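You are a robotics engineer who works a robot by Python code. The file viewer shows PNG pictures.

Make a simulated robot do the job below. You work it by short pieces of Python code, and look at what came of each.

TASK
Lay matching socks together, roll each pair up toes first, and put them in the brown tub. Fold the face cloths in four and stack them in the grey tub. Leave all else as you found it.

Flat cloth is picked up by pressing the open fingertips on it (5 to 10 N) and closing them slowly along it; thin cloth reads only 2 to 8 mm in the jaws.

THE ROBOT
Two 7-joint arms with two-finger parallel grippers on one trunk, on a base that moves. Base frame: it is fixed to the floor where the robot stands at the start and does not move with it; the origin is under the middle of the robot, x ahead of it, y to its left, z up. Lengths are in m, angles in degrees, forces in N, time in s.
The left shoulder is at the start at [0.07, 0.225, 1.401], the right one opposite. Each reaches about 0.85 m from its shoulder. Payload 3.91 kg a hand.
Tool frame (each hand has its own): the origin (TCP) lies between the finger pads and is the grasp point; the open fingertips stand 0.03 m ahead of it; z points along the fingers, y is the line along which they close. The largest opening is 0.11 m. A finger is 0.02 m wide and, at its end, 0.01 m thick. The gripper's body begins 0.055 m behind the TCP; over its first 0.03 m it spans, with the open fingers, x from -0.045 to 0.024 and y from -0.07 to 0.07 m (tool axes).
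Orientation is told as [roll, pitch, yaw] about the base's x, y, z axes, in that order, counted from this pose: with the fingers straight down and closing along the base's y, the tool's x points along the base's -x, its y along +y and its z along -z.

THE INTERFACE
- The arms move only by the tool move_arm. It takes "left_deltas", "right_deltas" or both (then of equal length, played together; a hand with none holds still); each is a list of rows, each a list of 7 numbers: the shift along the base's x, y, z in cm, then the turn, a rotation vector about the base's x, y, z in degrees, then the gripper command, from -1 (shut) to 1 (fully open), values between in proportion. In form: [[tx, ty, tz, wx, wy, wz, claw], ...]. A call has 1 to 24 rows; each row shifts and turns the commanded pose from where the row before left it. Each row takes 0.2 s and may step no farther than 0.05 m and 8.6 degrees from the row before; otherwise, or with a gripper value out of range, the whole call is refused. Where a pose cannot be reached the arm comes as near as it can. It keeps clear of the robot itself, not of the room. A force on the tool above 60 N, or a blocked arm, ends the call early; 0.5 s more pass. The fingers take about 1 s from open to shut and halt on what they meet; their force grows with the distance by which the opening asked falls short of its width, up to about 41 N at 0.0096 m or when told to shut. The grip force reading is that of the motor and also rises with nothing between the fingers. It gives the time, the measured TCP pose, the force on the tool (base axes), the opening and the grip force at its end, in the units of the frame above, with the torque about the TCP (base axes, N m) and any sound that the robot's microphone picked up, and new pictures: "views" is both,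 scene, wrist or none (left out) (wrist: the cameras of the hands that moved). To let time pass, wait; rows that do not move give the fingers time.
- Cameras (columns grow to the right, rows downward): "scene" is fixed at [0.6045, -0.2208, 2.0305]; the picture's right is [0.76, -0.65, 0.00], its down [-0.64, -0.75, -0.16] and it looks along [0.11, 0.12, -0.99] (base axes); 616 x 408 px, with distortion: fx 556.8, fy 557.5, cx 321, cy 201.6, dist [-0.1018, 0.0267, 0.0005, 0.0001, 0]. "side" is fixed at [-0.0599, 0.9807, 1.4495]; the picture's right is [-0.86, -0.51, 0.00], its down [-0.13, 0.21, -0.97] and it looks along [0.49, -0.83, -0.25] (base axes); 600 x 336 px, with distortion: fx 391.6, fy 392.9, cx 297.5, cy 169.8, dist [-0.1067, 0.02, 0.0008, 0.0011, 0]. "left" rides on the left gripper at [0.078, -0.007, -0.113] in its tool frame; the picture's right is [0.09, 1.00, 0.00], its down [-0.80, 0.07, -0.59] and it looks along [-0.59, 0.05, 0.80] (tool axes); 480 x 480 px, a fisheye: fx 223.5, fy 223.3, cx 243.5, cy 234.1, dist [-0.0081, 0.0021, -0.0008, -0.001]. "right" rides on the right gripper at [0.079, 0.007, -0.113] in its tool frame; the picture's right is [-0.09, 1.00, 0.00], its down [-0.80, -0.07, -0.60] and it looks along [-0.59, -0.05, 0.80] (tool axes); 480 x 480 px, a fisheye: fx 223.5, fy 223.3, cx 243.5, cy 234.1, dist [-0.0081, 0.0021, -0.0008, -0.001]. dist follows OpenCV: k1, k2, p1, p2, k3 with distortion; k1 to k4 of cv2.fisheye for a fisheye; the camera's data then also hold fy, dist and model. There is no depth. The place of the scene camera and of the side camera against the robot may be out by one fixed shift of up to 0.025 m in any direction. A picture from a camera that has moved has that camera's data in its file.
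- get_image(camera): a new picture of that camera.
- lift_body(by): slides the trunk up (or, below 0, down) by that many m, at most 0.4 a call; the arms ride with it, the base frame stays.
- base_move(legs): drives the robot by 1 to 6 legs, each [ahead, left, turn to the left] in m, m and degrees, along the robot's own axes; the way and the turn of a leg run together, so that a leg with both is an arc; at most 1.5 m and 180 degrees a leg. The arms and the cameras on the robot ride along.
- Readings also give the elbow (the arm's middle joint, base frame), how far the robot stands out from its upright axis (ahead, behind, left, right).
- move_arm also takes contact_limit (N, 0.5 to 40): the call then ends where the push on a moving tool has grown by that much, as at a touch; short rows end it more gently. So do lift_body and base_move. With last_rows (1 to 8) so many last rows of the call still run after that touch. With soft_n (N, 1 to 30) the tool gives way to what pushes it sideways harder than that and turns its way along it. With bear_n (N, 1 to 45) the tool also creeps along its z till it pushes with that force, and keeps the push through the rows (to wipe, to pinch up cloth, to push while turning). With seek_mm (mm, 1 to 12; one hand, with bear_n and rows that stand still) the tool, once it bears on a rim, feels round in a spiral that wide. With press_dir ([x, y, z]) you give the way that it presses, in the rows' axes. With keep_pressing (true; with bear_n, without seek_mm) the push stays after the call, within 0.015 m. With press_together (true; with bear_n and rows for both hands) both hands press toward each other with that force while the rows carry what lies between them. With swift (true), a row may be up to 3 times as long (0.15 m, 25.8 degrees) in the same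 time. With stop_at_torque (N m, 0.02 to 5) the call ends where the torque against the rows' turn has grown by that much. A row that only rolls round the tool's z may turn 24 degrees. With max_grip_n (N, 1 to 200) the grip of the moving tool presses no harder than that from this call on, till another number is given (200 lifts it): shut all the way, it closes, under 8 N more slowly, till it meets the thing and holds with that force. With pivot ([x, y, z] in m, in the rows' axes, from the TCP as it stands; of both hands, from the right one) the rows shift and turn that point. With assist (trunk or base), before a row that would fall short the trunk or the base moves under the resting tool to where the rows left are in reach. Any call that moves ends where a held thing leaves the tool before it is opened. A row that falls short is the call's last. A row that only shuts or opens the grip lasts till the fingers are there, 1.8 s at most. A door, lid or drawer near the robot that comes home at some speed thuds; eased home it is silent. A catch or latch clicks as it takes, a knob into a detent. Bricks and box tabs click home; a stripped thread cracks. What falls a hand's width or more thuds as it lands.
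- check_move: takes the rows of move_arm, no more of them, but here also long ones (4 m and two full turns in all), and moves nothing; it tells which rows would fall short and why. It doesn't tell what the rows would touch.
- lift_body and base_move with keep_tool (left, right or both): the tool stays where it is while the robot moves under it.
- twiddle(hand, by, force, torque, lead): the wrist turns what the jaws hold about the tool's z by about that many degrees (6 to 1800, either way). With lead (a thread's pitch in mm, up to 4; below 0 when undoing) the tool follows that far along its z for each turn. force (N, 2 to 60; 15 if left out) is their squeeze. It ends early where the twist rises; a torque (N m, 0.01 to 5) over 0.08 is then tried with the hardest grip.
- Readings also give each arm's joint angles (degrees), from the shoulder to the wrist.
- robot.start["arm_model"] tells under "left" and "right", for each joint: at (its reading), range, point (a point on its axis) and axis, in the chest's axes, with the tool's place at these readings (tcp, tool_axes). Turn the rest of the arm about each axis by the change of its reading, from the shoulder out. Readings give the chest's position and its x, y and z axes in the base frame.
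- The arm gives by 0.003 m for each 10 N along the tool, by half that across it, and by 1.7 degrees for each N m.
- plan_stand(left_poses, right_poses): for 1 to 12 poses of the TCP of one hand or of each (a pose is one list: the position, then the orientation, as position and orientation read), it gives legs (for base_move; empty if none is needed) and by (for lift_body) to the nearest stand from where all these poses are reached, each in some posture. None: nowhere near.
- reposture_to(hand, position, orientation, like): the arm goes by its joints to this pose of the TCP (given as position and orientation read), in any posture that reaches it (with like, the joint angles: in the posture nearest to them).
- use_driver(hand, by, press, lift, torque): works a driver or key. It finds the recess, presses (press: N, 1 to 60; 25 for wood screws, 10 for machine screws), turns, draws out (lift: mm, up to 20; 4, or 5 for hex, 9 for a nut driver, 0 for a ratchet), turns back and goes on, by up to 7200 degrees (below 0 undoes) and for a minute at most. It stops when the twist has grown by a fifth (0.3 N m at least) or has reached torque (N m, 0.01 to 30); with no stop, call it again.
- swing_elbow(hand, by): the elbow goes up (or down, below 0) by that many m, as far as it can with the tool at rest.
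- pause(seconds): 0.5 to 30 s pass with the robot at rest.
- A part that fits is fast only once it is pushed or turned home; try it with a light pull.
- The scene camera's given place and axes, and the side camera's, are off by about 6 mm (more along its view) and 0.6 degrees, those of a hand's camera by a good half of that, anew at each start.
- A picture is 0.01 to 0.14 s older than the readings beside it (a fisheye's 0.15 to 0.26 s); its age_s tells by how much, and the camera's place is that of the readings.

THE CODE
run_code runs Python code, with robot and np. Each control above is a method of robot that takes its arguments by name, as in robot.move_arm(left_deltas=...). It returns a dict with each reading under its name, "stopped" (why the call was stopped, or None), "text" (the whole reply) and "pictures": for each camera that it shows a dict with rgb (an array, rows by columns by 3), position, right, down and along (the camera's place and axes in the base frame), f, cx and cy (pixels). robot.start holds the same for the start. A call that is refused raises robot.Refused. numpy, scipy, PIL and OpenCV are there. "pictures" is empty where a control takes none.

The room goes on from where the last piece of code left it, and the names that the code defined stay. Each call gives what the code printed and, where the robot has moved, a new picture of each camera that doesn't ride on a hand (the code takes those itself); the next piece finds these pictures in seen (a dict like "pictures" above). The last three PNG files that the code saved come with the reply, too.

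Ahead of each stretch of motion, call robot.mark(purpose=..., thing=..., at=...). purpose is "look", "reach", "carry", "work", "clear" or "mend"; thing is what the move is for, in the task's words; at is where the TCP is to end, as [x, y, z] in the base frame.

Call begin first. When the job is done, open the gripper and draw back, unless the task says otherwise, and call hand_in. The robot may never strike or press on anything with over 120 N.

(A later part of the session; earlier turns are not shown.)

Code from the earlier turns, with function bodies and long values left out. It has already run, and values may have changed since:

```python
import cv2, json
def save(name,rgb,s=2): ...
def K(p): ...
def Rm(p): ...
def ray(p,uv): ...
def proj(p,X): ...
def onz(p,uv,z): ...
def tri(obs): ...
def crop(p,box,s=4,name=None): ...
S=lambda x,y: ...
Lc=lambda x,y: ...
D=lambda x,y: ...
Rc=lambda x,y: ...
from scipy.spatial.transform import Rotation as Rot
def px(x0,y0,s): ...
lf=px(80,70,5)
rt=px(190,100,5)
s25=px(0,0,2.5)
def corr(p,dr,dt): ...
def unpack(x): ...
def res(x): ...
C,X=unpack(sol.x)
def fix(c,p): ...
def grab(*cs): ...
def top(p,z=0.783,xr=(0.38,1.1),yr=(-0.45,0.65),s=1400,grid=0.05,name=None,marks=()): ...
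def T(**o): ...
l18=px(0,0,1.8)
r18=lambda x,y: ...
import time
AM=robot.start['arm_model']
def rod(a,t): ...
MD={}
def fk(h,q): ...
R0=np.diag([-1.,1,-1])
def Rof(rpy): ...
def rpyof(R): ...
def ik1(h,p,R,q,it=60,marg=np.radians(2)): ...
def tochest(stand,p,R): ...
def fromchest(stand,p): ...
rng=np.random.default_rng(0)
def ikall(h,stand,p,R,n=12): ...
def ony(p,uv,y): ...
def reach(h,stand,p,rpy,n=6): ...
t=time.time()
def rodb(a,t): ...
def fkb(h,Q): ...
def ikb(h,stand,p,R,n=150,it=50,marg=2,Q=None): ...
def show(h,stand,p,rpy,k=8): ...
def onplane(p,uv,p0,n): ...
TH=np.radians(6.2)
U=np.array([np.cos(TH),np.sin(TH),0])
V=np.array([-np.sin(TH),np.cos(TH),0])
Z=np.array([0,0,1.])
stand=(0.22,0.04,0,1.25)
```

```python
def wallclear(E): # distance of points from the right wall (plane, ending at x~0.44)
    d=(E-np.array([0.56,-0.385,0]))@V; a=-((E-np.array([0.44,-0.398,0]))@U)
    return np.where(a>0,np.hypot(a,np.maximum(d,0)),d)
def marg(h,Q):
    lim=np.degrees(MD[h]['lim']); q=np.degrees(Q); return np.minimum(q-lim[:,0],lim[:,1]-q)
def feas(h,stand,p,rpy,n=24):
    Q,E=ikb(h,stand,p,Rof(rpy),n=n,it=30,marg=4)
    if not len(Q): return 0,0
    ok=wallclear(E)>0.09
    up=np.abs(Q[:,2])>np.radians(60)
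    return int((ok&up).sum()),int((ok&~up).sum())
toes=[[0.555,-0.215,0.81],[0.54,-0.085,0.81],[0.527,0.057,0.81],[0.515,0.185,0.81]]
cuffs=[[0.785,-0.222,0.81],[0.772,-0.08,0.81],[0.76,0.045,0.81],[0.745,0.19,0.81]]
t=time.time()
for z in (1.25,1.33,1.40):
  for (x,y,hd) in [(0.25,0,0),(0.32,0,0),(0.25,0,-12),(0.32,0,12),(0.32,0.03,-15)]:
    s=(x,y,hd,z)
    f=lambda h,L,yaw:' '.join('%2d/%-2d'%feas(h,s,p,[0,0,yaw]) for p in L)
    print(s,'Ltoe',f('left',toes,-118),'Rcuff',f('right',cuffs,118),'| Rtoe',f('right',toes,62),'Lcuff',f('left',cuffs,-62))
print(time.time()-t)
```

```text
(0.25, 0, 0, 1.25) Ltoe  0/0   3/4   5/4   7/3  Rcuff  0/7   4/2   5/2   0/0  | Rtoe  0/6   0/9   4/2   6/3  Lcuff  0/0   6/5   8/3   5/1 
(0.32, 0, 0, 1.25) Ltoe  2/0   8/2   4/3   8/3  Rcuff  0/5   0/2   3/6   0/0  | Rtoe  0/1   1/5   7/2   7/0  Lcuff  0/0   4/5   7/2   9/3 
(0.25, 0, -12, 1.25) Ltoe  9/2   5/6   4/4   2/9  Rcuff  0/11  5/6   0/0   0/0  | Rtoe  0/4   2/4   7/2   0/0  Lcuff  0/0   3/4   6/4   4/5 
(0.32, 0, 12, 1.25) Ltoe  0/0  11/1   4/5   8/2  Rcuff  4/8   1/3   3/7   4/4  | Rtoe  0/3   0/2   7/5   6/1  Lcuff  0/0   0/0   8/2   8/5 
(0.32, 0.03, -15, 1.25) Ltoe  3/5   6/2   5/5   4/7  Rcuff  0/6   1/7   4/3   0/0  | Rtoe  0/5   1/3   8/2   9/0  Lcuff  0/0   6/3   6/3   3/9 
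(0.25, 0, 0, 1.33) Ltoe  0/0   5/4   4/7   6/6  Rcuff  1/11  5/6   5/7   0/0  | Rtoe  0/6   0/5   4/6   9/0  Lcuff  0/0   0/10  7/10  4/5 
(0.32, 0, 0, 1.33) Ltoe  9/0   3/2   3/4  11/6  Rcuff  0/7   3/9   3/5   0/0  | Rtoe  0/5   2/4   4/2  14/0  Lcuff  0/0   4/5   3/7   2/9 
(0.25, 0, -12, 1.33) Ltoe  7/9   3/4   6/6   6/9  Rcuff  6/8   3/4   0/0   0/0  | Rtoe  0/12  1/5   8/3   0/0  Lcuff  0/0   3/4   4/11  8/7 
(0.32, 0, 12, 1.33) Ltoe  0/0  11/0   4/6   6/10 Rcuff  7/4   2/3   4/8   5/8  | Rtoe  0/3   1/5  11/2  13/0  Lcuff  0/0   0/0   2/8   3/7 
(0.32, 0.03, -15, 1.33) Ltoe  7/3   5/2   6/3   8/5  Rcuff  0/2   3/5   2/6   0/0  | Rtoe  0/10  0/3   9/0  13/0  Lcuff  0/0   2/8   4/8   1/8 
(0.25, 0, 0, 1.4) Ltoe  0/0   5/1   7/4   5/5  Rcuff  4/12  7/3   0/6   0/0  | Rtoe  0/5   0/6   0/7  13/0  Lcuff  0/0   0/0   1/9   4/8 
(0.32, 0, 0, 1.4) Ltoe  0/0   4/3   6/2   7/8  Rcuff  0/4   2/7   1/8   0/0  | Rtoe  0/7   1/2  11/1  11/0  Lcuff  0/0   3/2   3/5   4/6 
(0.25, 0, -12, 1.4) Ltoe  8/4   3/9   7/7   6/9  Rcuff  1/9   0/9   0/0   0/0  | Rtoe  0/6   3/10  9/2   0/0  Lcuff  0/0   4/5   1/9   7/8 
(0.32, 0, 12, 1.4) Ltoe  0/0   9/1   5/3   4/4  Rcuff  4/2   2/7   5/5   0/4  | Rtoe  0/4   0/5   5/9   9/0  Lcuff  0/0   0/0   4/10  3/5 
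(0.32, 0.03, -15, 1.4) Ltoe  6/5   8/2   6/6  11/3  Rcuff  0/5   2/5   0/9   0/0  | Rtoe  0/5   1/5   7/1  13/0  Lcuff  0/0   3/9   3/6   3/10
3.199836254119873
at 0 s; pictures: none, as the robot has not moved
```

```python
def spheres(h,stand,Q):
    pp,RR,pts,axs=fkb(h,Q); L=[];r=[]
    sh,el,w5,w6=pts[:,1],pts[:,3],pts[:,4],pts[:,5]
    for a in(0.4,0.7,1.0): L.append(sh+(el-sh)*a); r.append(0.062)
    for a in(0.25,0.5,0.75,1.0): L.append(el+(w5-el)*a); r.append(0.05)
    L.append(w6); r.append(0.048)
    for v,rr in(([0,0,-0.135],0.04),([-0.01,0.04,-0.08],0.04),([-0.01,-0.04,-0.08],0.04),([0.08,0,-0.118],0.025),([0,0,-0.02],0.025)):
        L.append(pp+RR@np.array(v)); r.append(rr)
    L=np.stack(L,1); return fromchest(stand,L.reshape(-1,3)).reshape(L.shape),np.array(r),L
def boxd(Pn,lo,hi): return np.linalg.norm(np.maximum(0,np.maximum(np.array(lo)-Pn,Pn-np.array(hi))),axis=-1)
def tf(Pw): return np.stack([Pw@U,Pw@V,Pw[...,2]],-1)
print('table frame: grey',tf(np.array([[0.7566,0.3314,0.88],[0.4525,0.4968,0.87],[0.4707,0.2988,0.88],[0.7376,0.5174,0.88]])),'brown',tf(np.array([[0.7981,0.0942,0.84],[0.8342,-0.2763,0.84],[0.9763,0.1163,0.84]])),'rail',tf(np.array([[0.7706,0.5326,1.356],[0.877,-0.347,1.352],[0.8037,0.2186,1.347],[0.789,0.231,1.2],[0.8228,-0.0362,1.208],[0.8443,-0.306,1.208]])),'edge',tf(np.array([[0.417,0.5038,0.78],[0.5054,-0.3707,0.78],[1.0,0.5686,0.78]])))
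RAILLOW=[1.19]
def roomclear(W,r):
    Tn=tf(W)
    d={'wall':wallclear(W.reshape(-1,3)).reshape(W.shape[:-1])-r,
       'rail':boxd(Tn,[0.795,-0.45,RAILLOW[0]],[0.855,0.46,1.36])-r,
       'postL':boxd(Tn,[0.81,0.43,0],[0.845,0.465,1.36])-r,
       'back':1.07-Tn[...,0]-r,
       'grey':boxd(Tn,[0.495,0.24,0],[0.795,0.445,0.882])-r,
       'brown':boxd(Tn,[0.795,-0.375,0],[0.99,0.015,0.842])-r}
    return {k:v.min(-1) for k,v in d.items()}
def chestclear(L,r): return (np.minimum(boxd(L,[-0.05,-0.13,-0.18],[0.125,0.13,0.09]),boxd(L,[-0.17,-0.1,-1.2],[-0.06,0.1,0.]))-r)[...,1:].min(-1)
def cands(h,stand,p,R,n=40):
    Q,E=ikb(h,stand,p,R,n=n,it=30,marg=5)
    if not len(Q): return None
    W,r,L=spheres(h,stand,Q); rc=roomclear(W,r)
    c=np.minimum.reduce([rc['wall'],rc['rail'],chestclear(L,r)+0.02])
    return Q,W,r,c
def pairbest(stand,pl,Rl,pr,Rr):
    a=cands('left',stand,pl,Rl); b=cands('right',stand,pr,Rr)
    if a is None or b is None: return -1,None,None
    d=np.linalg.norm(a[1][:,None,:,None]-b[1][None,:,None,:],axis=-1)-a[2][:,None]-b[2][None,:]
    s=np.minimum(d.min((2,3)),np.minimum(a[3][:,None],b[3][None,:]))
    i,j=np.unravel_index(s.argmax(),s.shape); return s[i,j],np.degrees(a[0][i]).round(),np.degrees(b[0][j]).round()
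t=time.time()
for z in (1.25,1.33):
  for (x,y) in [(0.22,0.0),(0.28,-0.04),(0.28,0.04),(0.33,0.0),(0.33,0.08)]:
   for hd in (-30,-15,0,15):
    s=(x,y,hd,z)
    A=[pairbest(s,cuffs[i],Rof([0,0,-62]),toes[i],Rof([0,0,62]))[0] for i in range(4)]
    B=[pairbest(s,toes[i],Rof([0,0,-118]),cuffs[i],Rof([0,0,118]))[0] for i in range(4)]
    print(s,'Lcuff/Rtoe',np.round(A,2),'Ltoe/Rcuff',np.round(B,2))
print(time.time()-t)
```

```text
table frame: grey [[0.788  0.2477 0.88  ]
 [0.5035 0.445  0.87  ]
 [0.5002 0.2462 0.88  ]
 [0.7892 0.4347 0.88  ]] brown [[ 0.8036  0.0075  0.84  ]
 [ 0.7995 -0.3648  0.84  ]
 [ 0.9831  0.0102  0.84  ]] rail [[ 0.8236  0.4463  1.356 ]
 [ 0.8344 -0.4397  1.352 ]
 [ 0.8226  0.1305  1.347 ]
 [ 0.8093  0.1444  1.2   ]
 [ 0.8141 -0.1249  1.208 ]
 [ 0.8063 -0.3954  1.208 ]] edge [[ 0.469   0.4558  0.78  ]
 [ 0.4624 -0.4231  0.78  ]
 [ 1.0556  0.4573  0.78  ]]
(0.22, 0.0, -30, 1.25) Lcuff/Rtoe [ 0.06  0.04 -0.01 -1.  ] Ltoe/Rcuff [-1 -1 -1 -1]
(0.22, 0.0, -15, 1.25) Lcuff/Rtoe [-1.    0.07  0.07 -1.  ] Ltoe/Rcuff [ 0.01  0.05 -1.   -1.  ]
(0.22, 0.0, 0, 1.25) Lcuff/Rtoe [-1.    0.07  0.07 -0.01] Ltoe/Rcuff [-1.    0.07  0.08 -1.  ]
(0.22, 0.0, 15, 1.25) Lcuff/Rtoe [-1.   -1.   -1.    0.03] Ltoe/Rcuff [-1.    0.06  0.07  0.08]
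(0.28, -0.04, -30, 1.25) Lcuff/Rtoe [ 0.04  0.04  0.   -1.  ] Ltoe/Rcuff [ 0.02 -1.   -1.   -1.  ]
(0.28, -0.04, -15, 1.25) Lcuff/Rtoe [ 0.07  0.05  0.03 -1.  ] Ltoe/Rcuff [-0.01  0.07 -1.   -1.  ]
(0.28, -0.04, 0, 1.25) Lcuff/Rtoe [-1.    0.07  0.07 -0.02] Ltoe/Rcuff [-0.04  0.06  0.07 -1.  ]
(0.28, -0.04, 15, 1.25) Lcuff/Rtoe [-1.   -1.    0.07  0.06] Ltoe/Rcuff [-1.    0.03  0.06  0.07]
(0.28, 0.04, -30, 1.25) Lcuff/Rtoe [ 0.04  0.05  0.03 -0.02] Ltoe/Rcuff [ 0.03 -1.   -1.   -1.  ]
(0.28, 0.04, -15, 1.25) Lcuff/Rtoe [-1.    0.06  0.05  0.  ] Ltoe/Rcuff [-0.01  0.07  0.06 -1.  ]
(0.28, 0.04, 0, 1.25) Lcuff/Rtoe [-1.   -1.    0.06  0.07] Ltoe/Rcuff [-1.    0.06  0.07 -1.  ]
(0.28, 0.04, 15, 1.25) Lcuff/Rtoe [-1.   -1.    0.07  0.07] Ltoe/Rcuff [-1.   -0.01  0.07  0.06]
(0.33, 0.0, -30, 1.25) Lcuff/Rtoe [ 0.03  0.06  0.03 -1.  ] Ltoe/Rcuff [ 0.02  0.06 -1.   -1.  ]
(0.33, 0.0, -15, 1.25) Lcuff/Rtoe [ 0.06  0.04  0.03 -0.01] Ltoe/Rcuff [-0.05  0.06  0.06 -1.  ]
(0.33, 0.0, 0, 1.25) Lcuff/Rtoe [-1.    0.06  0.06  0.01] Ltoe/Rcuff [-0.04  0.03  0.07 -1.  ]
(0.33, 0.0, 15, 1.25) Lcuff/Rtoe [-1.   -1.    0.06  0.07] Ltoe/Rcuff [-1.    0.01  0.05  0.06]
(0.33, 0.08, -30, 1.25) Lcuff/Rtoe [0.03 0.06 0.05 0.02] Ltoe/Rcuff [ 0.02  0.08 -1.   -1.  ]
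(0.33, 0.08, -15, 1.25) Lcuff/Rtoe [-1.    0.02  0.04  0.04] Ltoe/Rcuff [-1.    0.05  0.06 -1.  ]
(0.33, 0.08, 0, 1.25) Lcuff/Rtoe [-1.   -1.    0.04  0.06] Ltoe/Rcuff [-1.    0.02  0.06  0.06]
(0.33, 0.08, 15, 1.25) Lcuff/Rtoe [-1.   -1.    0.05  0.07] Ltoe/Rcuff [-1.   -0.    0.06  0.04]
(0.22, 0.0, -30, 1.33) Lcuff/Rtoe [ 0.05  0.06 -0.01 -1.  ] Ltoe/Rcuff [-1 -1 -1 -1]
(0.22, 0.0, -15, 1.33) Lcuff/Rtoe [-1.    0.06  0.07 -1.  ] Ltoe/Rcuff [ 0.02 -1.   -1.   -1.  ]
(0.22, 0.0, 0, 1.33) Lcuff/Rtoe [-1.   -1.    0.06  0.  ] Ltoe/Rcuff [-1.    0.05  0.07 -1.  ]
(0.22, 0.0, 15, 1.33) Lcuff/Rtoe [-1.   -1.   -1.    0.03] Ltoe/Rcuff [-1.    0.05  0.08  0.06]
(0.28, -0.04, -30, 1.33) Lcuff/Rtoe [ 0.07  0.06  0.   -1.  ] Ltoe/Rcuff [-1 -1 -1 -1]
(0.28, -0.04, -15, 1.33) Lcuff/Rtoe [ 0.07  0.08  0.05 -1.  ] Ltoe/Rcuff [ 0.02  0.06 -1.   -1.  ]
(0.28, -0.04, 0, 1.33) Lcuff/Rtoe [-1.    0.08  0.07 -1.  ] Ltoe/Rcuff [ 0.01  0.06  0.07 -1.  ]
(0.28, -0.04, 15, 1.33) Lcuff/Rtoe [-1.   -1.    0.07  0.06] Ltoe/Rcuff [-1.    0.05  0.08 -1.  ]
(0.28, 0.04, -30, 1.33) Lcuff/Rtoe [ 0.07  0.07  0.04 -1.  ] Ltoe/Rcuff [ 0.03 -1.   -1.   -1.  ]
(0.28, 0.04, -15, 1.33) Lcuff/Rtoe [-1.    0.08  0.08  0.  ] Ltoe/Rcuff [ 0.01  0.06  0.02 -1.  ]
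(0.28, 0.04, 0, 1.33) Lcuff/Rtoe [-1.   -1.    0.08  0.06] Ltoe/Rcuff [-1.    0.05  0.08 -1.  ]
(0.28, 0.04, 15, 1.33) Lcuff/Rtoe [-1.   -1.    0.04  0.06] Ltoe/Rcuff [-1.    0.01  0.08  0.08]
(0.33, 0.0, -30, 1.33) Lcuff/Rtoe [ 0.07  0.07  0.04 -1.  ] Ltoe/Rcuff [ 0.04 -1.   -1.   -1.  ]
(0.33, 0.0, -15, 1.33) Lcuff/Rtoe [ 0.05  0.08  0.07 -0.01] Ltoe/Rcuff [ 0.01  0.06  0.02 -1.  ]
(0.33, 0.0, 0, 1.33) Lcuff/Rtoe [-1.    0.07  0.08  0.01] Ltoe/Rcuff [-0.03  0.06  0.07 -1.  ]
(0.33, 0.0, 15, 1.33) Lcuff/Rtoe [-1.   -1.    0.07  0.06] Ltoe/Rcuff [-1.    0.01  0.08  0.04]
(0.33, 0.08, -30, 1.33) Lcuff/Rtoe [0.06 0.07 0.06 0.02] Ltoe/Rcuff [ 0.02  0.07 -1.   -1.  ]
(0.33, 0.08, -15, 1.33) Lcuff/Rtoe [-1.    0.06  0.08  0.04] Ltoe/Rcuff [-1.    0.06  0.07 -1.  ]
(0.33, 0.08, 0, 1.33) Lcuff/Rtoe [-1.   -1.    0.08  0.07] Ltoe/Rcuff [-1.    0.04  0.08  0.07]
(0.33, 0.08, 15, 1.33) Lcuff/Rtoe [-1.   -1.    0.04  0.08] Ltoe/Rcuff [-1.   -0.    0.08  0.08]
11.823299169540405
at 0 s; pictures: none, as the robot has not moved
```

```python
from scipy.spatial.transform import Slerp
def Rt(yaw,pitch=0,spin=0):
    # pitch>0: fingers lean to point along heading 'yaw'; spin: turn about the vertical before leaning
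    return rod(Z,np.radians(yaw))@rod([0,1.,0],-np.radians(pitch))@rod(Z,np.radians(spin))@R0
def dens(path,dp=0.03,da=8):
    out=[path[0]]
    for (p0,Ra),(p1,Rb) in zip(path[:-1],path[1:]):
        p0=np.array(p0,float);p1=np.array(p1,float); rv=Rot.from_matrix(Rb@Ra.T).as_rotvec()
        n=int(max(1,np.ceil(np.linalg.norm(p1-p0)/dp),np.ceil(np.degrees(np.linalg.norm(rv))/da)))
        for k in range(1,n+1): out.append((p0+(p1-p0)*k/n,Rot.from_rotvec(rv*k/n).as_matrix()@Ra))
    return out
def stepik(h,stand,p,R,Q,it=8,marg=2):
    pc,Rc_=tochest(stand,p,R); lim=MD[h]['lim']; lo=lim[:,0]+np.radians(marg); hi=lim[:,1]-np.radians(marg)
    for k in range(it):
        pp,RR,pts,axs=fkb(h,Q); e=np.c_[pc-pp,0.2*Rot.from_matrix(Rc_@RR.transpose(0,2,1)).as_rotvec()]
        J=np.concatenate([np.cross(axs,pp[:,None]-pts),0.2*axs],2).transpose(0,2,1)
        for _ in range(2):
            dq=np.einsum('nji,nj->ni',J,np.linalg.solve(J@J.transpose(0,2,1)+1e-4*np.eye(6),e[...,None])[...,0])
            bad=((Q<=lo+1e-6)&(dq<0))|((Q>=hi-1e-6)&(dq>0)); J=J*(~bad)[:,None,:]
        Q=np.clip(Q+dq*np.minimum(1,0.15/(np.abs(dq).max(1,keepdims=True)+1e-9)),lo,hi)
    return Q,np.linalg.norm(e,axis=1)
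def follow(h,stand,path,Q=None,n=40):
    path=dens(path)
    if Q is None: Q,_=ikb(h,stand,*path[0],n=n,it=30,marg=4)
    if not len(Q): return None
    Qs=[];err=[]
    for p,R in path:
        Q,e=stepik(h,stand,p,R,Q); Qs.append(Q); err.append(e)
    Qs=np.array(Qs); err=np.array(err)
    W,r,L=spheres(h,stand,Qs.reshape(-1,7)); rc=roomclear(W,r); rc['chest']=chestclear(L,r)
    rc={k:v.reshape(err.shape).min(0) for k,v in rc.items()}
    return dict(Q=Qs,err=err.max(0),rc=rc,W=W.reshape(err.shape+W.shape[1:]),r=r)
def score(f,keys=('wall','rail','chest')):
    if f is None: return 'none'
    ok=f['err']<2e-3
    if not ok.any(): return ' -- '
    c=np.minimum.reduce([f['rc'][k] for k in keys])[ok]
    return '%d/%d %.2f'%(ok.sum(),len(ok),c.max())
def stroke(c,yaw,a=60,b=-60):
    return [(np.array(c)-0.02*Rt(yaw,t)[:,2],Rt(yaw,t)) for t in (a,(a+b)/2,b)]
t=time.time()
for s in [(0.32,0.07,-28,1.33),(0.32,0.07,-28,1.42),(0.32,0.0,-15,1.35),(0.30,-0.03,0,1.35),(0.30,-0.03,0,1.43),(0.25,-0.03,0,1.35),(0.33,0.08,15,1.38)]:
    for h in('left','right'):
        print(s,h,[score(follow(h,s,stroke(c,y))) for c,y in [([0.53,0.18,0.8],-25),([0.62,0.14,0.8],25),([0.54,0.05,0.8],-25),([0.63,0.0,0.8],25),([0.55,-0.09,0.8],-25),([0.64,-0.13,0.8],25)]])
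print(time.time()-t)
```

```text
(0.32, 0.07, -28, 1.33) left ['1/16 -0.02', ' -- ', ' -- ', 'none', ' -- ', ' -- ']
(0.32, 0.07, -28, 1.33) right ['none', ' -- ', ' -- ', ' -- ', ' -- ', ' -- ']
(0.32, 0.07, -28, 1.42) left ['4/16 0.03', '3/23 0.03', '12/17 -0.04', '5/9 0.01', ' -- ', 'none']
(0.32, 0.07, -28, 1.42) right ['none', ' -- ', ' -- ', ' -- ', ' -- ', ' -- ']
(0.32, 0.0, -15, 1.35) left ['4/16 0.02', '4/16 0.04', ' -- ', ' -- ', ' -- ', ' -- ']
(0.32, 0.0, -15, 1.35) right ['none', ' -- ', ' -- ', ' -- ', ' -- ', ' -- ']
(0.3, -0.03, 0, 1.35) left [' -- ', ' -- ', ' -- ', ' -- ', ' -- ', ' -- ']
(0.3, -0.03, 0, 1.35) right ['none', ' -- ', ' -- ', ' -- ', ' -- ', ' -- ']
(0.3, -0.03, 0, 1.43) left ['11/24 0.03', ' -- ', '15/18 -0.01', ' -- ', ' -- ', 'none']
(0.3, -0.03, 0, 1.43) right ['none', ' -- ', 'none', ' -- ', '26/29 -0.02', ' -- ']
(0.25, -0.03, 0, 1.35) left [' -- ', ' -- ', ' -- ', '21/26 -0.02', ' -- ', ' -- ']
(0.25, -0.03, 0, 1.35) right ['none', ' -- ', ' -- ', ' -- ', ' -- ', ' -- ']
(0.33, 0.08, 15, 1.38) left [' -- ', '5/23 -0.03', ' -- ', 'none', ' -- ', 'none']
(0.33, 0.08, 15, 1.38) right [' -- ', ' -- ', ' -- ', ' -- ', ' -- ', ' -- ']
5.202598571777344
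at 0 s; pictures: none, as the robot has not moved
```

```python
def stroke(c,yaw,a=60,b=-60,spin=0):
    return [(np.array(c)-0.02*Rt(yaw,t,spin)[:,2],Rt(yaw,t,spin)) for t in (a,(a+b)/2,b)]
def score2(f):
    if f is None: return '  none   '
    c=np.minimum.reduce([f['rc'][k] for k in ('wall','rail','chest')])
    ok=(f['err']<2e-3)&(c>0.0); up=np.abs(f['Q'][0][:,2])>np.radians(80)
    return 'u%d/%d d%d/%d'%((ok&up).sum(),up.sum(),(ok&~up).sum(),(~up).sum())
t=time.time()
for z in (1.2,1.3,1.42):
  for x in (0.15,0.22,0.29):
    s=(x,0.0,0,z)
    for spin in(0,180):
        print(s,spin,[score2(follow('left',s,stroke(c,y,62,-48,spin),n=30)) for c,y in [([0.54,0.18,0.8],-25),([0.58,0.16,0.8],25),([0.55,0.05,0.8],-25),([0.59,0.05,0.8],25)]])
print(time.time()-t)
```

```text
(0.15, 0.0, 0, 1.2) 0 ['u0/8 d0/9', 'u0/7 d0/13', 'u0/6 d0/10', 'u0/3 d0/7']
(0.15, 0.0, 0, 1.2) 180 ['u0/5 d0/11', 'u0/2 d0/8', 'u0/2 d0/15', 'u0/5 d0/3']
(0.22, 0.0, 0, 1.2) 0 ['u3/9 d7/12', 'u0/0 d0/8', 'u0/8 d0/6', 'u0/0 d0/5']
(0.22, 0.0, 0, 1.2) 180 ['u6/7 d4/4', 'u0/0 d0/4', 'u0/4 d0/11', 'u0/0 d0/7']
(0.29, 0.0, 0, 1.2) 0 ['u0/8 d0/4', 'u0/0 d0/10', 'u0/3 d0/6', 'u0/0 d0/8']
(0.29, 0.0, 0, 1.2) 180 ['u0/9 d0/3', 'u0/0 d0/4', 'u0/11 d0/5', 'u0/0 d0/4']
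(0.15, 0.0, 0, 1.3) 0 ['u0/7 d0/8', 'u0/8 d0/7', 'u0/8 d0/11', 'u0/8 d0/8']
(0.15, 0.0, 0, 1.3) 180 ['u0/4 d0/14', 'u0/6 d0/10', 'u0/5 d0/10', 'u0/4 d0/5']
(0.22, 0.0, 0, 1.3) 0 ['u6/9 d3/9', 'u0/4 d0/10', 'u0/10 d0/3', 'u0/5 d0/8']
(0.22, 0.0, 0, 1.3) 180 ['u4/7 d3/10', 'u1/4 d0/11', 'u0/9 d0/11', 'u0/9 d0/8']
(0.29, 0.0, 0, 1.3) 0 ['u8/8 d3/8', 'u0/0 d0/12', 'u0/5 d0/10', 'u0/0 d0/7']
(0.29, 0.0, 0, 1.3) 180 ['u5/7 d3/10', 'u0/0 d0/7', 'u0/2 d0/13', 'u0/0 d0/7']
(0.15, 0.0, 0, 1.42) 0 ['u0/8 d0/9', 'u0/13 d0/6', 'u0/3 d0/9', 'u0/10 d0/6']
(0.15, 0.0, 0, 1.42) 180 ['u0/3 d0/9', 'u0/7 d0/6', 'u0/6 d0/12', 'u0/10 d0/3']
(0.22, 0.0, 0, 1.42) 0 ['u0/13 d4/7', 'u6/12 d3/11', 'u0/4 d0/10', 'u2/8 d0/9']
(0.22, 0.0, 0, 1.42) 180 ['u0/11 d7/10', 'u6/12 d7/9', 'u0/6 d0/10', 'u0/3 d0/7']
(0.29, 0.0, 0, 1.42) 0 ['u3/8 d6/10', 'u3/4 d4/9', 'u0/5 d0/8', 'u0/7 d0/9']
(0.29, 0.0, 0, 1.42) 180 ['u10/12 d13/14', 'u2/2 d7/9', 'u0/13 d0/8', 'u1/3 d0/11']
4.058777809143066
at 0 s; pictures: none, as the robot has not moved
```

```python
def sockmask(p,kind,xr=(0.44,0.86),yr=(-0.34,0.3),s=1000,z=0.784):
    im=top(p,z=z,xr=xr,yr=yr,s=s,grid=0).astype(float); R_,G_,B_=im[...,0],im[...,1],im[...,2]
    m=((R_>1.7*G_)&(G_<1.25*B_+4)&(R_>55)) if kind=='red' else ((im.max(2)<62)&(R_<1.3*B_+3)&(im.max(2)>5))
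    m=cv2.morphologyEx(m.astype(np.uint8),cv2.MORPH_OPEN,np.ones((3,3),np.uint8))
    n,lab,stt,cen=cv2.connectedComponentsWithStats(m); out=[]
    for i in range(1,n):
        if stt[i,4]>3000:
            rr,cc=np.nonzero(lab==i); out.append(np.c_[xr[1]-rr/s,yr[1]-cc/s])
    return sorted(out,key=lambda a:-a[:,1].mean())
SK={}
for kind in('red','black'):
    L=sockmask(C['left'],kind)
    for i,a in enumerate(L):
        print(kind,i,len(a),a.mean(0),a.min(0),a.max(0))
        x0=a[:,0].min()
        print('   ',[(round(x0+d,3),round(a[abs(a[:,0]-x0-d)<0.002,1].mean(),3),round(np.ptp(a[abs(a[:,0]-x0-d)<0.002,1]),3)) for d in(0.03,0.05,0.08,0.11,0.15,0.19,0.22,0.25,0.275) if (abs(a[:,0]-x0-d)<0.002).any()])
def carry(a,b,yaw,h=0.06):
    R=Rof([0,0,yaw]); a=np.array(a);b=np.array(b)
    return [(a+[0,0,h],R),(a,R),(a+[0,0,h],R),(b+[0,0,h],R),(b,R),(b+[0,0,h],R)]
for s in [(0.32,0.06,-26,1.33),(0.30,0.05,-22,1.33),(0.32,0.06,-26,1.38)]:
    for h,L,yaws in(('right',toes,(62,-118)),('left',cuffs,(-62,118))):
        for yaw in yaws:
            f=follow(h,s,carry(L[0],L[2],yaw)+carry(L[1],L[3],yaw),n=60)
            print(s,h,yaw,score2(f))
            if f is not None:
                ok=np.nonzero(f['err']<2e-3)[0]
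                for i in ok[:3]: print('     ',np.degrees(f['Q'][0][i]).round(),np.degrees(f['Q'][-2][i]).round(),{k:round(v[i],2) for k,v in f['rc'].items() if k in('wall','rail','chest')})
```

```text
red 0 17979 [0.6275 0.158 ] [0.477 0.098] [0.778 0.218]
    [(np.float64(0.507), np.float64(0.18), np.float64(0.057)), (np.float64(0.527), np.float64(0.175), np.float64(0.067)), (np.float64(0.557), np.float64(0.159), np.float64(0.067)), (np.float64(0.587), np.float64(0.144), np.float64(0.065)), (np.float64(0.627), np.float64(0.132), np.float64(0.068)), (np.float64(0.667), np.float64(0.143), np.float64(0.068)), (np.float64(0.697), np.float64(0.159), np.float64(0.067)), (np.float64(0.727), np.float64(0.175), np.float64(0.063)), (np.float64(0.752), np.float64(0.189), np.float64(0.059))]
red 1 17081 [ 0.6495 -0.1132] [ 0.505 -0.171] [ 0.791 -0.059]
    [(np.float64(0.535), np.float64(-0.091), np.float64(0.056)), (np.float64(0.555), np.float64(-0.096), np.float64(0.065)), (np.float64(0.585), np.float64(-0.112), np.float64(0.065)), (np.float64(0.615), np.float64(-0.126), np.float64(0.065)), (np.float64(0.655), np.float64(-0.137), np.float64(0.068)), (np.float64(0.695), np.float64(-0.126), np.float64(0.068)), (np.float64(0.725), np.float64(-0.11), np.float64(0.067)), (np.float64(0.755), np.float64(-0.096), np.float64(0.059)), (np.float64(0.78), np.float64(-0.084), np.float64(0.05))]
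black 0 18843 [0.6419 0.0228] [ 0.488 -0.039] [0.793 0.085]
    [(np.float64(0.518), np.float64(0.053), np.float64(0.058)), (np.float64(0.538), np.float64(0.046), np.float64(0.067)), (np.float64(0.568), np.float64(0.029), np.float64(0.072)), (np.float64(0.598), np.float64(0.011), np.float64(0.07)), (np.float64(0.638), np.float64(-0.004), np.float64(0.069)), (np.float64(0.678), np.float64(0.005), np.float64(0.068)), (np.float64(0.708), np.float64(0.019), np.float64(0.068)), (np.float64(0.738), np.float64(0.033), np.float64(0.066)), (np.float64(0.763), np.float64(0.045), np.float64(0.062))]
black 1 22693 [ 0.69 -0.25] [ 0.516 -0.339] [ 0.858 -0.169]
    [(np.float64(0.546), np.float64(-0.218), np.float64(0.06)), (np.float64(0.566), np.float64(-0.225), np.float64(0.069)), (np.float64(0.596), np.float64(-0.242), np.float64(0.072)), (np.float64(0.626), np.float64(-0.258), np.float64(0.072)), (np.float64(0.666), np.float64(-0.272), np.float64(0.074)), (np.float64(0.706), np.float64(-0.264), np.float64(0.074)), (np.float64(0.736), np.float64(-0.249), np.float64(0.074)), (np.float64(0.766), np.float64(-0.235), np.float64(0.072)), (np.float64(0.791), np.float64(-0.221), np.float64(0.077))]
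(0.32, 0.06, -26, 1.33) right 62 u0/14 d0/14
      [-18.  10. -23. 116.  22. -96. -85.] [  2. -10. -89.  84.  28. -94. -27.] {'wall': np.float64(0.08), 'rail': np.float64(0.25), 'chest': np.float64(-0.01)}
      [  -8.   18.  -38.  112.   62. -100. -109.] [  2. -16. -95.  76.  65. -94. -58.] {'wall': np.float64(0.08), 'rail': np.float64(0.25), 'chest': np.float64(-0.03)}
      [  -0.   22.  -47.  110.   80. -105. -118.] [  1. -17. -95.  74.  73. -93. -65.] {'wall': np.float64(0.08), 'rail': np.float64(0.25), 'chest': np.float64(-0.04)}
(0.32, 0.06, -26, 1.33) right -118 u0/10 d0/18
      [ -15.  -14.    7.  111.  -70. -102.  151.] [  1.  -9. -85.  85.   7. -94. 170.] {'wall': np.float64(0.07), 'rail': np.float64(0.25), 'chest': np.float64(-0.02)}
      [-18.   9. -21. 116.  16. -96.  99.] [  2.  -9. -88.  84.  23. -94. 157.] {'wall': np.float64(0.1), 'rail': np.float64(0.25), 'chest': np.float64(-0.01)}
      [-20.   4. -13. 116.  -9. -96. 115.] [  1.  -9. -85.  85.   7. -94. 170.] {'wall': np.float64(0.1), 'rail': np.float64(0.25), 'chest': np.float64(-0.01)}
(0.32, 0.06, -26, 1.33) left -62 u0/7 d0/25
      [ 31. -19. -27.  51.  20. -87. -23.] [-22.  -4.  11. 114.  15. -93. -63.] {'wall': np.float64(0.07), 'rail': np.float64(0.09), 'chest': np.float64(-0.01)}
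      [ 37. -14. -24.  46. -39. -84.  30.] [ -6. -17.  41. 108. -78. -99.  -1.] {'wall': np.float64(0.07), 'rail': np.float64(0.07), 'chest': np.float64(-0.03)}
      [ 44. -13. -29.  38. -56. -77.  48.] [ -6. -17.  41. 108. -78. -99.  -1.] {'wall': np.float64(0.07), 'rail': np.float64(0.06), 'chest': np.float64(-0.03)}
(0.32, 0.06, -26, 1.33) left 118 u0/10 d0/24
      [ 31. -19. -27.  51.  20. -87. 157.] [-22.  -4.  11. 114.  15. -93. 117.] {'wall': np.float64(0.04), 'rail': np.float64(0.09), 'chest': np.float64(-0.01)}
      [ 31. -19. -27.  51.  20. -87. 157.] [-22.  -4.  11. 114.  15. -93. 117.] {'wall': np.float64(0.04), 'rail': np.float64(0.09), 'chest': np.float64(-0.01)}
      [ 31. -19. -27.  51.  20. -87. 157.] [-22.  -4.  11. 114.  15. -93. 117.] {'wall': np.float64(0.04), 'rail': np.float64(0.09), 'chest': np.float64(-0.01)}
(0.3, 0.05, -22, 1.33) right 62 u0/8 d0/16
      [ -13.  -17.   11.  110.  -77. -104.  -23.] [  5. -19. -68.  71. -70. -92.  55.] {'wall': np.float64(0.06), 'rail': np.float64(0.23), 'chest': np.float64(-0.05)}
      [-16.  11. -24. 115.  29. -97. -87.] [  2. -13. -86.  80.  35. -93. -32.] {'wall': np.float64(0.08), 'rail': np.float64(0.25), 'chest': np.float64(-0.03)}
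      [  -1.   22.  -46.  109.   80. -105. -116.] [  1. -20. -90.  71.  72. -92. -66.] {'wall': np.float64(0.08), 'rail': np.float64(0.25), 'chest': np.float64(-0.05)}
(0.3, 0.05, -22, 1.33) right -118 u0/10 d0/22
      [  -7.   18.  -38.  112.   65. -101.   72.] [  2. -19. -90.  72.  67. -92. 119.] {'wall': np.float64(0.1), 'rail': np.float64(0.25), 'chest': np.float64(-0.05)}
      [  -1.   22.  -46.  109.   80. -105.   64.] [  1. -20. -90.  71.  72. -92. 114.] {'wall': np.float64(0.1), 'rail': np.float64(0.25), 'chest': np.float64(-0.05)}
      [-12.  15. -31. 114.  48. -98.  82.] [  2. -15. -89.  76.  51. -93. 134.] {'wall': np.float64(0.1), 'rail': np.float64(0.25), 'chest': np.float64(-0.03)}
(0.3, 0.05, -22, 1.33) left -62 u0/0 d13/22
      [ 36. -19. -25.  44.  -7. -84.  -2.] [-10.  -9.  26. 107. -45. -95. -23.] {'wall': np.float64(0.07), 'rail': np.float64(0.08), 'chest': np.float64(0.0)}
      [ 59. -19. -45.  14. -59. -55.  54.] [  -0.  -15.   39.  101.  -82. -101.    1.] {'wall': np.float64(0.07), 'rail': np.float64(0.03), 'chest': np.float64(-0.02)}
      [ 59. -19. -45.  14. -59. -55.  54.] [  -0.  -15.   39.  101.  -82. -101.    1.] {'wall': np.float64(0.07), 'rail': np.float64(0.03), 'chest': np.float64(-0.02)}
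(0.3, 0.05, -22, 1.33) left 118 u0/0 d0/8
(0.32, 0.06, -26, 1.38) right 62 u0/9 d0/17
      [ 22.  37. -56. 100. -80. -50.  44.] [ 23. -20. -93.  63. -72. -65.  76.] {'wall': np.float64(-0.01), 'rail': np.float64(0.18), 'chest': np.float64(-0.05)}
      [ 24.  38. -58. 100. -79. -49.  44.] [ 23. -20. -93.  63. -72. -65.  76.] {'wall': np.float64(-0.01), 'rail': np.float64(0.18), 'chest': np.float64(-0.05)}
      [ 22.  37. -56. 100. -80. -50.  44.] [ 23. -20. -93.  63. -72. -65.  76.] {'wall': np.float64(-0.01), 'rail': np.float64(0.18), 'chest': np.float64(-0.05)}
(0.32, 0.06, -26, 1.38) right -118 u0/7 d0/19
      [ -9.   5. -31. 100.  80. -89.  44.] [-10. -19. -82.  66.  64. -76. 111.] {'wall': np.float64(0.1), 'rail': np.float64(0.25), 'chest': np.float64(-0.05)}
      [-11.   5. -30. 102.  71. -89.  52.] [-10. -19. -82.  66.  64. -76. 111.] {'wall': np.float64(0.1), 'rail': np.float64(0.25), 'chest': np.float64(-0.05)}
      [  76.   33. -126.  105.  -50.  -21. -110.] [  23.  -20.  -93.   63.  -72.  -65. -104.] {'wall': np.float64(-0.08), 'rail': np.float64(0.18), 'chest': np.float64(-0.05)}
(0.32, 0.06, -26, 1.38) left -62 u0/0 d0/16
(0.32, 0.06, -26, 1.38) left 118 u0/0 d0/23
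at 0 s; pictures: none, as the robot has not moved
```

```python
ST=dict(robot.start)
def upd(r):
    for k,v in r.items():
        if k!='pictures': ST[k]=v
    return r
def pose(h): return np.array(ST[h+'_position'],float),Rof(ST[h+'_orientation'])
GR={'left':0.11,'right':0.11}
def cmd(w): return float(np.clip(w/0.055-1,-1,1))
def stand_now():
    x,y,hd=ST['robot x, y, heading']; return (x,y,hd,ST['chest position'][2])
def rep(r=None):
    if r is not None and r.get('stopped'): print('STOPPED:',r['stopped'])
    if r is not None:
        ex=[l for l in r['text'].split('\n') if not any(l.startswith(k) for k in('t:','left_','right_','trunk travel','robot x','stands out','chest '))]
        if ex: print('  text:',ex)
    for h in('left','right'):
        print(' ',h,ST[h+'_position'],ST[h+'_orientation'],'F',ST[h+'_ft_force'],'w',ST[h+'_width'],'g',ST[h+'_grip_force'],'q',ST[h+'_joint angles'],'el',ST[h+'_elbow'])
    print('  t',ST['t'],'stand',stand_now())
def samples(h,wps,start=None):
    # wps: list of (pos,R,width,nrows); None keeps the value; straight pieces, corners are smoothed by the arm's lag
    p,R=pose(h) if start is None else start; w=GR[h]; out=[(p,R,w)]
    for (p1,R1,w1,n) in wps:
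        p1=p if p1 is None else np.array(p1,float); R1=R if R1 is None else R1; w1=w if w1 is None else w1
        rv=Rot.from_matrix(R1@R.T).as_rotvec()
        for k in range(1,n+1):
            a=k/n; out.append((p+(p1-p)*a,Rot.from_rotvec(rv*a).as_matrix()@R,w+(w1-w)*a))
        p,R,w=p1,R1,w1
    return out
def torows(sm):
    return [[float(v) for v in np.r_[100*(b[0]-a[0]),np.degrees(Rot.from_matrix(b[1]@a[1].T).as_rotvec()),cmd(b[2])]] for a,b in zip(sm[:-1],sm[1:])]
def mkrows(left=None,right=None):
    rows={}
    for h,w in(('left',left),('right',right)):
        if w is not None: rows[h]=torows(samples(h,w))
    n=max(len(v) for v in rows.values())
    for h in rows: rows[h]+=[[0,0,0,0,0,0,rows[h][-1][6]]]*(n-len(rows[h]))
    return rows
def chk(left=None,right=None,rows=None):
    rows=rows or mkrows(left,right)
    r=robot.check_move(**{h+'_deltas':v[:24] for h,v in rows.items()}); print('check:',r['text']); return r
def run(rows,**kw):
    n=len(next(iter(rows.values())))
    for i in range(0,n,24):
        r=upd(robot.move_arm(**{h+'_deltas':v[i:i+24] for h,v in rows.items()},**kw))
        for h,v in rows.items(): GR[h]=(v[min(i+24,n)-1][6]+1)*0.055
        if r['stopped']: break
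    rep(r); return r
def go(left=None,right=None,**kw): return run(mkrows(left,right),**kw)
def legto(x,y,hd):
    x0,y0,h0=ST['robot x, y, heading']; d=rod(Z,-np.radians(h0))[:2,:2]@np.array([x-x0,y-y0]); th=np.radians(hd-h0)
    M=np.eye(2) if abs(th)<1e-4 else np.array([[np.sin(th),np.cos(th)-1],[1-np.cos(th),np.sin(th)]])/th
    a,l=np.linalg.solve(M,d); return [float(a),float(l),float(hd-h0)]
SA=(0.28,-0.03,-18,1.31)
toes=[[0.556,-0.220,0.81],[0.545,-0.093,0.81],[0.528,0.050,0.81],[0.517,0.178,0.81]]
cuffs=[[0.785,-0.222,0.81],[0.772,-0.085,0.81],[0.757,0.043,0.81],[0.744,0.186,0.81]]
for h,L,yaw in(('right',toes,62),('left',cuffs,-62)):
    f=follow(h,SA,carry(L[0],L[2],yaw)+carry(L[1],L[1],yaw),n=60); print(h,score2(f))
    ok=np.nonzero(f['err']<2e-3)[0]; ok=ok[np.argsort(f['Q'][0][ok,2])]
    for i in ok[::max(1,len(ok)//6)]: print('     ',np.degrees(f['Q'][0][i]).round(),np.degrees(f['Q'][-2][i]).round(),{k:float(round(v[i],2)) for k,v in f['rc'].items() if k in('wall','rail','chest')})
S0=(0,0,-0.3,1.31)
def ride(p,R,sfrom,sto):
    pc,Rc_=tochest(sfrom,p,R); return fromchest(sto,pc),rod(Z,np.radians(sto[2]))@Rc_
pL,RL=ride([0.75,-0.19,0.90],Rof([0,0,-62]),SA,S0); pR,RR_=ride([0.545,-0.21,0.90],Rof([0,0,62]),SA,S0)
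print(pL,rpyof(RL),pR,rpyof(RR_))
show('right',S0,pR,rpyof(RR_)); show('left',S0,pL,rpyof(RL))
chk(left=[(pL+[0,0,0.09],RL,0.04,12)])
```

```text
right u0/14 d4/8
      [ 100.   13. -141.  116.  -41.  -10.  104.] [  71.    6. -112.  103.  -70.  -24.  106.] {'wall': -0.08, 'rail': 0.19, 'chest': 0.04}
      [  79.   30. -116.  114.  -64.  -21.   91.] [  71.    6. -112.  103.  -70.  -24.  106.] {'wall': -0.14, 'rail': 0.19, 'chest': 0.04}
      [  66.   34. -101.  112.  -74.  -27.   87.] [  64.    9. -105.  102.  -76.  -29.  103.] {'wall': -0.15, 'rail': 0.19, 'chest': 0.04}
      [ 60.  35. -94. 112. -79. -30.  85.] [  64.    9. -105.  102.  -76.  -29.  103.] {'wall': -0.13, 'rail': 0.19, 'chest': 0.04}
      [ 59.  35. -93. 111. -80. -31.  85.] [  64.    9. -105.  102.  -76.  -29.  103.] {'wall': -0.13, 'rail': 0.19, 'chest': 0.04}
      [  -5.   19.  -45.  116.   49. -103.  -80.] [   4.   12.  -69.  106.   52. -100.  -63.] {'wall': 0.07, 'rail': 0.25, 'chest': -0.0}
      [ -18.    6.  -22.  118.  -10. -100.  -47.] [ -9.   8. -47. 109.  -8. -98. -24.] {'wall': 0.07, 'rail': 0.25, 'chest': 0.01}
      [ -18.  -11.   -6.  114.  -59. -104.  -20.] [ -13.   -6.  -30.  104.  -64. -102.   12.] {'wall': 0.06, 'rail': 0.25, 'chest': -0.02}
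left u2/10 d1/17
      [  91.  -14. -143.   55.  -43.   28.  127.] [  93.   12. -136.   82.  -45.    8.  118.] {'wall': 0.07, 'rail': -0.0, 'chest': 0.07}
      [  84.  -10. -127.   49.  -58.   18.  112.] [  87.   16. -127.   81.  -53.    4.  112.] {'wall': 0.07, 'rail': -0.01, 'chest': 0.07}
      [ 71.  -7. -94.  39. -74. -10.  91.] [ 66.  23. -92.  75. -73. -18.  95.] {'wall': 0.07, 'rail': 0.0, 'chest': 0.06}
      [ 31. -19. -29.  54.  45. -90. -55.] [ 14.  -1. -28.  82.  44. -97. -61.] {'wall': 0.07, 'rail': 0.09, 'chest': -0.01}
      [ 28. -15. -27.  60.  17. -92. -30.] [ 11.  -2. -21.  86.  17. -97. -40.] {'wall': 0.07, 'rail': 0.09, 'chest': -0.01}
      [ 29. -14. -22.  61. -16. -92.  -3.] [ 10.  -5. -10.  85. -24. -97.  -9.] {'wall': 0.07, 'rail': 0.09, 'chest': -0.0}
      [ 37. -12. -19.  50. -55. -88.  34.] [  20.  -10.    3.   72.  -82. -101.   38.] {'wall': 0.07, 'rail': 0.08, 'chest': -0.03}
[ 0.4964 -0.0095  0.9   ] [  0.    0.  -44.3] [ 0.3072 -0.0909  0.9   ] [ 0.   0.  79.7]
right [ 0.3072 -0.0909  0.9   ] [ 0.   0.  79.7] 57
    [ -16.   11.  -31.  124.    6. -104.  -53.] [ 0.   -0.27  1.02]
    [  -8.   20.  -43.  123.   33. -106.  -67.] [ 0.04 -0.31  1.02]
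    [ -21.  -19.   -4.  120.  -65. -111.  -20.] [-0.01 -0.13  1.04]
    [  11.   28.  -65.  119.   71. -113.  -83.] [ 0.13 -0.35  1.04]
    [ 66.  34. -96. 118. -82. -27.  93.] [ 0.31 -0.37  1.2 ]
    [  73.   32. -104.  118.  -76.  -23.   95.] [ 0.32 -0.37  1.23]
    [  76.   32. -107.  119.  -74.  -22.   96.] [ 0.32 -0.37  1.24]
    [ 104.   14. -139.  122.  -44.   -9.  108.] [ 0.36 -0.28  1.37]
left [ 0.4964 -0.0095  0.9   ] [  0.    0.  -44.3] 69
    [  19.  -10.  -27.   80.   -0. -101.  -15.] [0.18 0.16 1.04]
    [  19.  -12.  -22.   79.  -16. -102.   -3.] [0.18 0.16 1.04]
    [  23.   -8.  -37.   77.   37. -102.  -43.] [0.2  0.17 1.04]
    [  28.   -9.  -45.   69.   66. -105.  -66.] [0.22 0.16 1.06]
    [  32.  -10.  -48.   65.   79. -108.  -76.] [0.24 0.16 1.07]
    [ 71.   6. -89.  64. -80. -16. 103.] [0.36 0.23 1.21]
    [  84.    3. -112.   69.  -67.    3.  113.] [0.37 0.22 1.27]
    [ 103.  -10. -145.   77.  -35.   24.  138.] [0.36 0.16 1.36]
check: every row is in reach
at 0 s; pictures: scene, side
```

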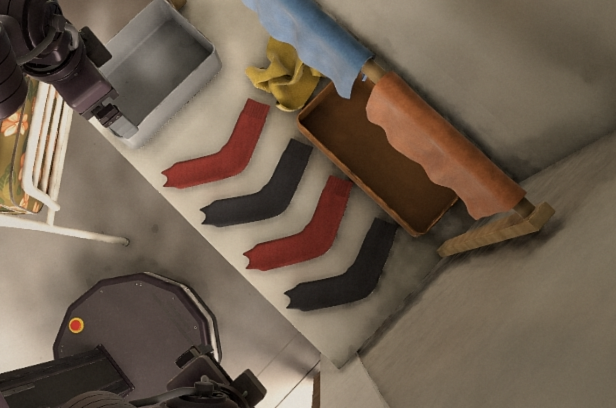

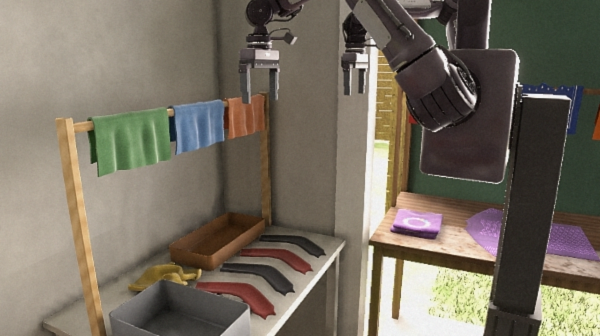

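```python
robot.mark(purpose='reach',thing='right-hand black sock, toe',at=[0.556,-0.22,0.81])
r=upd(robot.reposture_to(hand='right',position=[0.307,-0.10,0.99],orientation=[0,0,79.7],like=[-16,11,-31,124,6,-104,-53])); rep(r)
robot.mark(purpose='reach',thing='right-hand black sock, cuff',at=[0.785,-0.222,0.81])
r=upd(robot.reposture_to(hand='left',position=[0.496,0.0,0.99],orientation=[0,0,-44.3],like=[19,-10,-27,80,0,-101,-15])); rep(r)
```

```text
STOPPED: stopped (right hand): the force on the tool passed its limit at 101 N (the readings are from after the stop); the commanded pose is now the measured one
  text: ['stops so far: 1, the hardest at 101 N', 'stopped (right hand): the force on the tool passed its limit at 101 N (the readings are from after the stop); the commanded pose is now the measured one']
  left [0.538, 0.1325, 1.3951] [0.1, 0.0, -0.1] F [-1.1, -0.9, 2.3] w 0.1102 g 0.0 q [145.0, 9.3, -137.1, 74.8, -77.4, 60.1, 138.5] el [0.253, 0.259, 1.637]
  right [0.3958, -0.3686, 1.1899] [2.0, -1.8, 30.8] F [-6.4, -4.0, -0.7] w 0.1102 g 0.0 q [-19.5, 115.3, 16.6, 118.2, -72.0, 20.1, 98.6] el [0.132, -0.495, 1.52]
  t 2.3 stand (0.0021, -0.0021, 0.1, 1.4005)
Traceback (most recent call last):
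  File "code16", line 5, in <module>
    r=upd(robot.reposture_to(hand='left',position=[0.496,0.0,0.99],orientation=[0,0,-44.3],like=[19,-10,-27,80,0,-101,-15])); rep(r)
          ~~~~~~~~~~~~~~~~~~^^^^^^^^^^^^^^^^^^^^^^^^^^^^^^^^^^^^^^^^^^^^^^^^^^^^^^^^^^^^^^^^^^^^^^^^^^^^^^^^^^^^^^^^^^^^^^^
Refused: it found no way there; nothing moved
at 2 s; hardest force stop 101 N; pictures: scene, side
```

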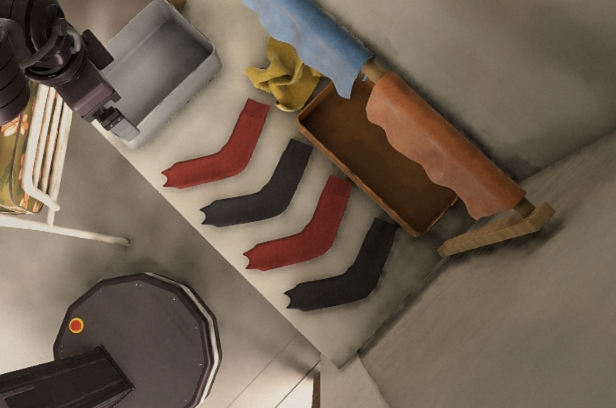

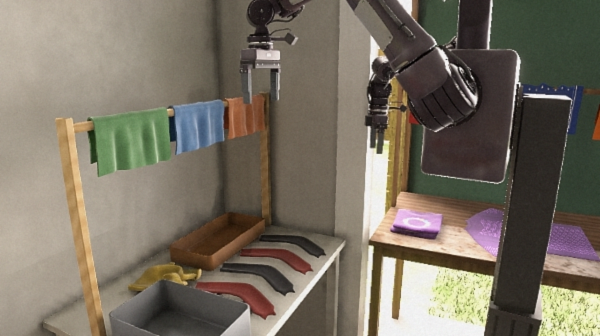

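```python
pr,ps=grab('right','side')
save('a.png',pr['rgb'],2.2); crop(ps,(300,0,480,200),6,'b.png')
def jpath(h,q0,q1,n=21,stand=None):
    stand=stand or stand_now()
    Q=np.radians(np.array(q0)[None]+(np.array(q1)-np.array(q0))[None]*np.linspace(0,1,n)[:,None])
    pp,RR,pts,axs=fkb(h,Q); W,r,L=spheres(h,stand,Q); rc=roomclear(W,r); rc['chest']=chestclear(L,r)
    return fromchest(stand,pp),W,r,rc
tp,W,r_,rc=jpath('right',robot.start['right_joint angles'],[-16,11,-31,124,6,-104,-53])
for a,b in zip(tp,rc['wall']): print(a,round(b,3))
```

```text
[ 0.4387 -0.2597  1.3987] 0.057
[ 0.4588 -0.2949  1.3772] 0.02
[ 0.4762 -0.326   1.3521] -0.012
[ 0.4911 -0.3526  1.3241] -0.039
[ 0.5031 -0.3745  1.2939] -0.06
[ 0.5125 -0.3914  1.2622] -0.075
[ 0.519  -0.4034  1.2297] -0.084
[ 0.5226 -0.4104  1.197 ] -0.088
[ 0.5232 -0.4127  1.1646] -0.085
[ 0.5207 -0.4101  1.133 ] -0.078
[ 0.5151 -0.4029  1.1026] -0.064
[ 0.5063 -0.391   1.0739] -0.046
[ 0.4943 -0.3744  1.0471] -0.023
[ 0.4793 -0.353   1.023 ] 0.004
[ 0.4613 -0.3267  1.002 ] 0.036
[ 0.4406 -0.2956  0.985 ] 0.071
[ 0.4175 -0.2599  0.973 ] 0.109
[ 0.3924 -0.22    0.9669] 0.151
[ 0.3659 -0.1768  0.9678] 0.185
[ 0.3384 -0.1313  0.9767] 0.218
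[ 0.3104 -0.0851  0.9942] 0.249
at 2 s; pictures: a.png, b.png
```

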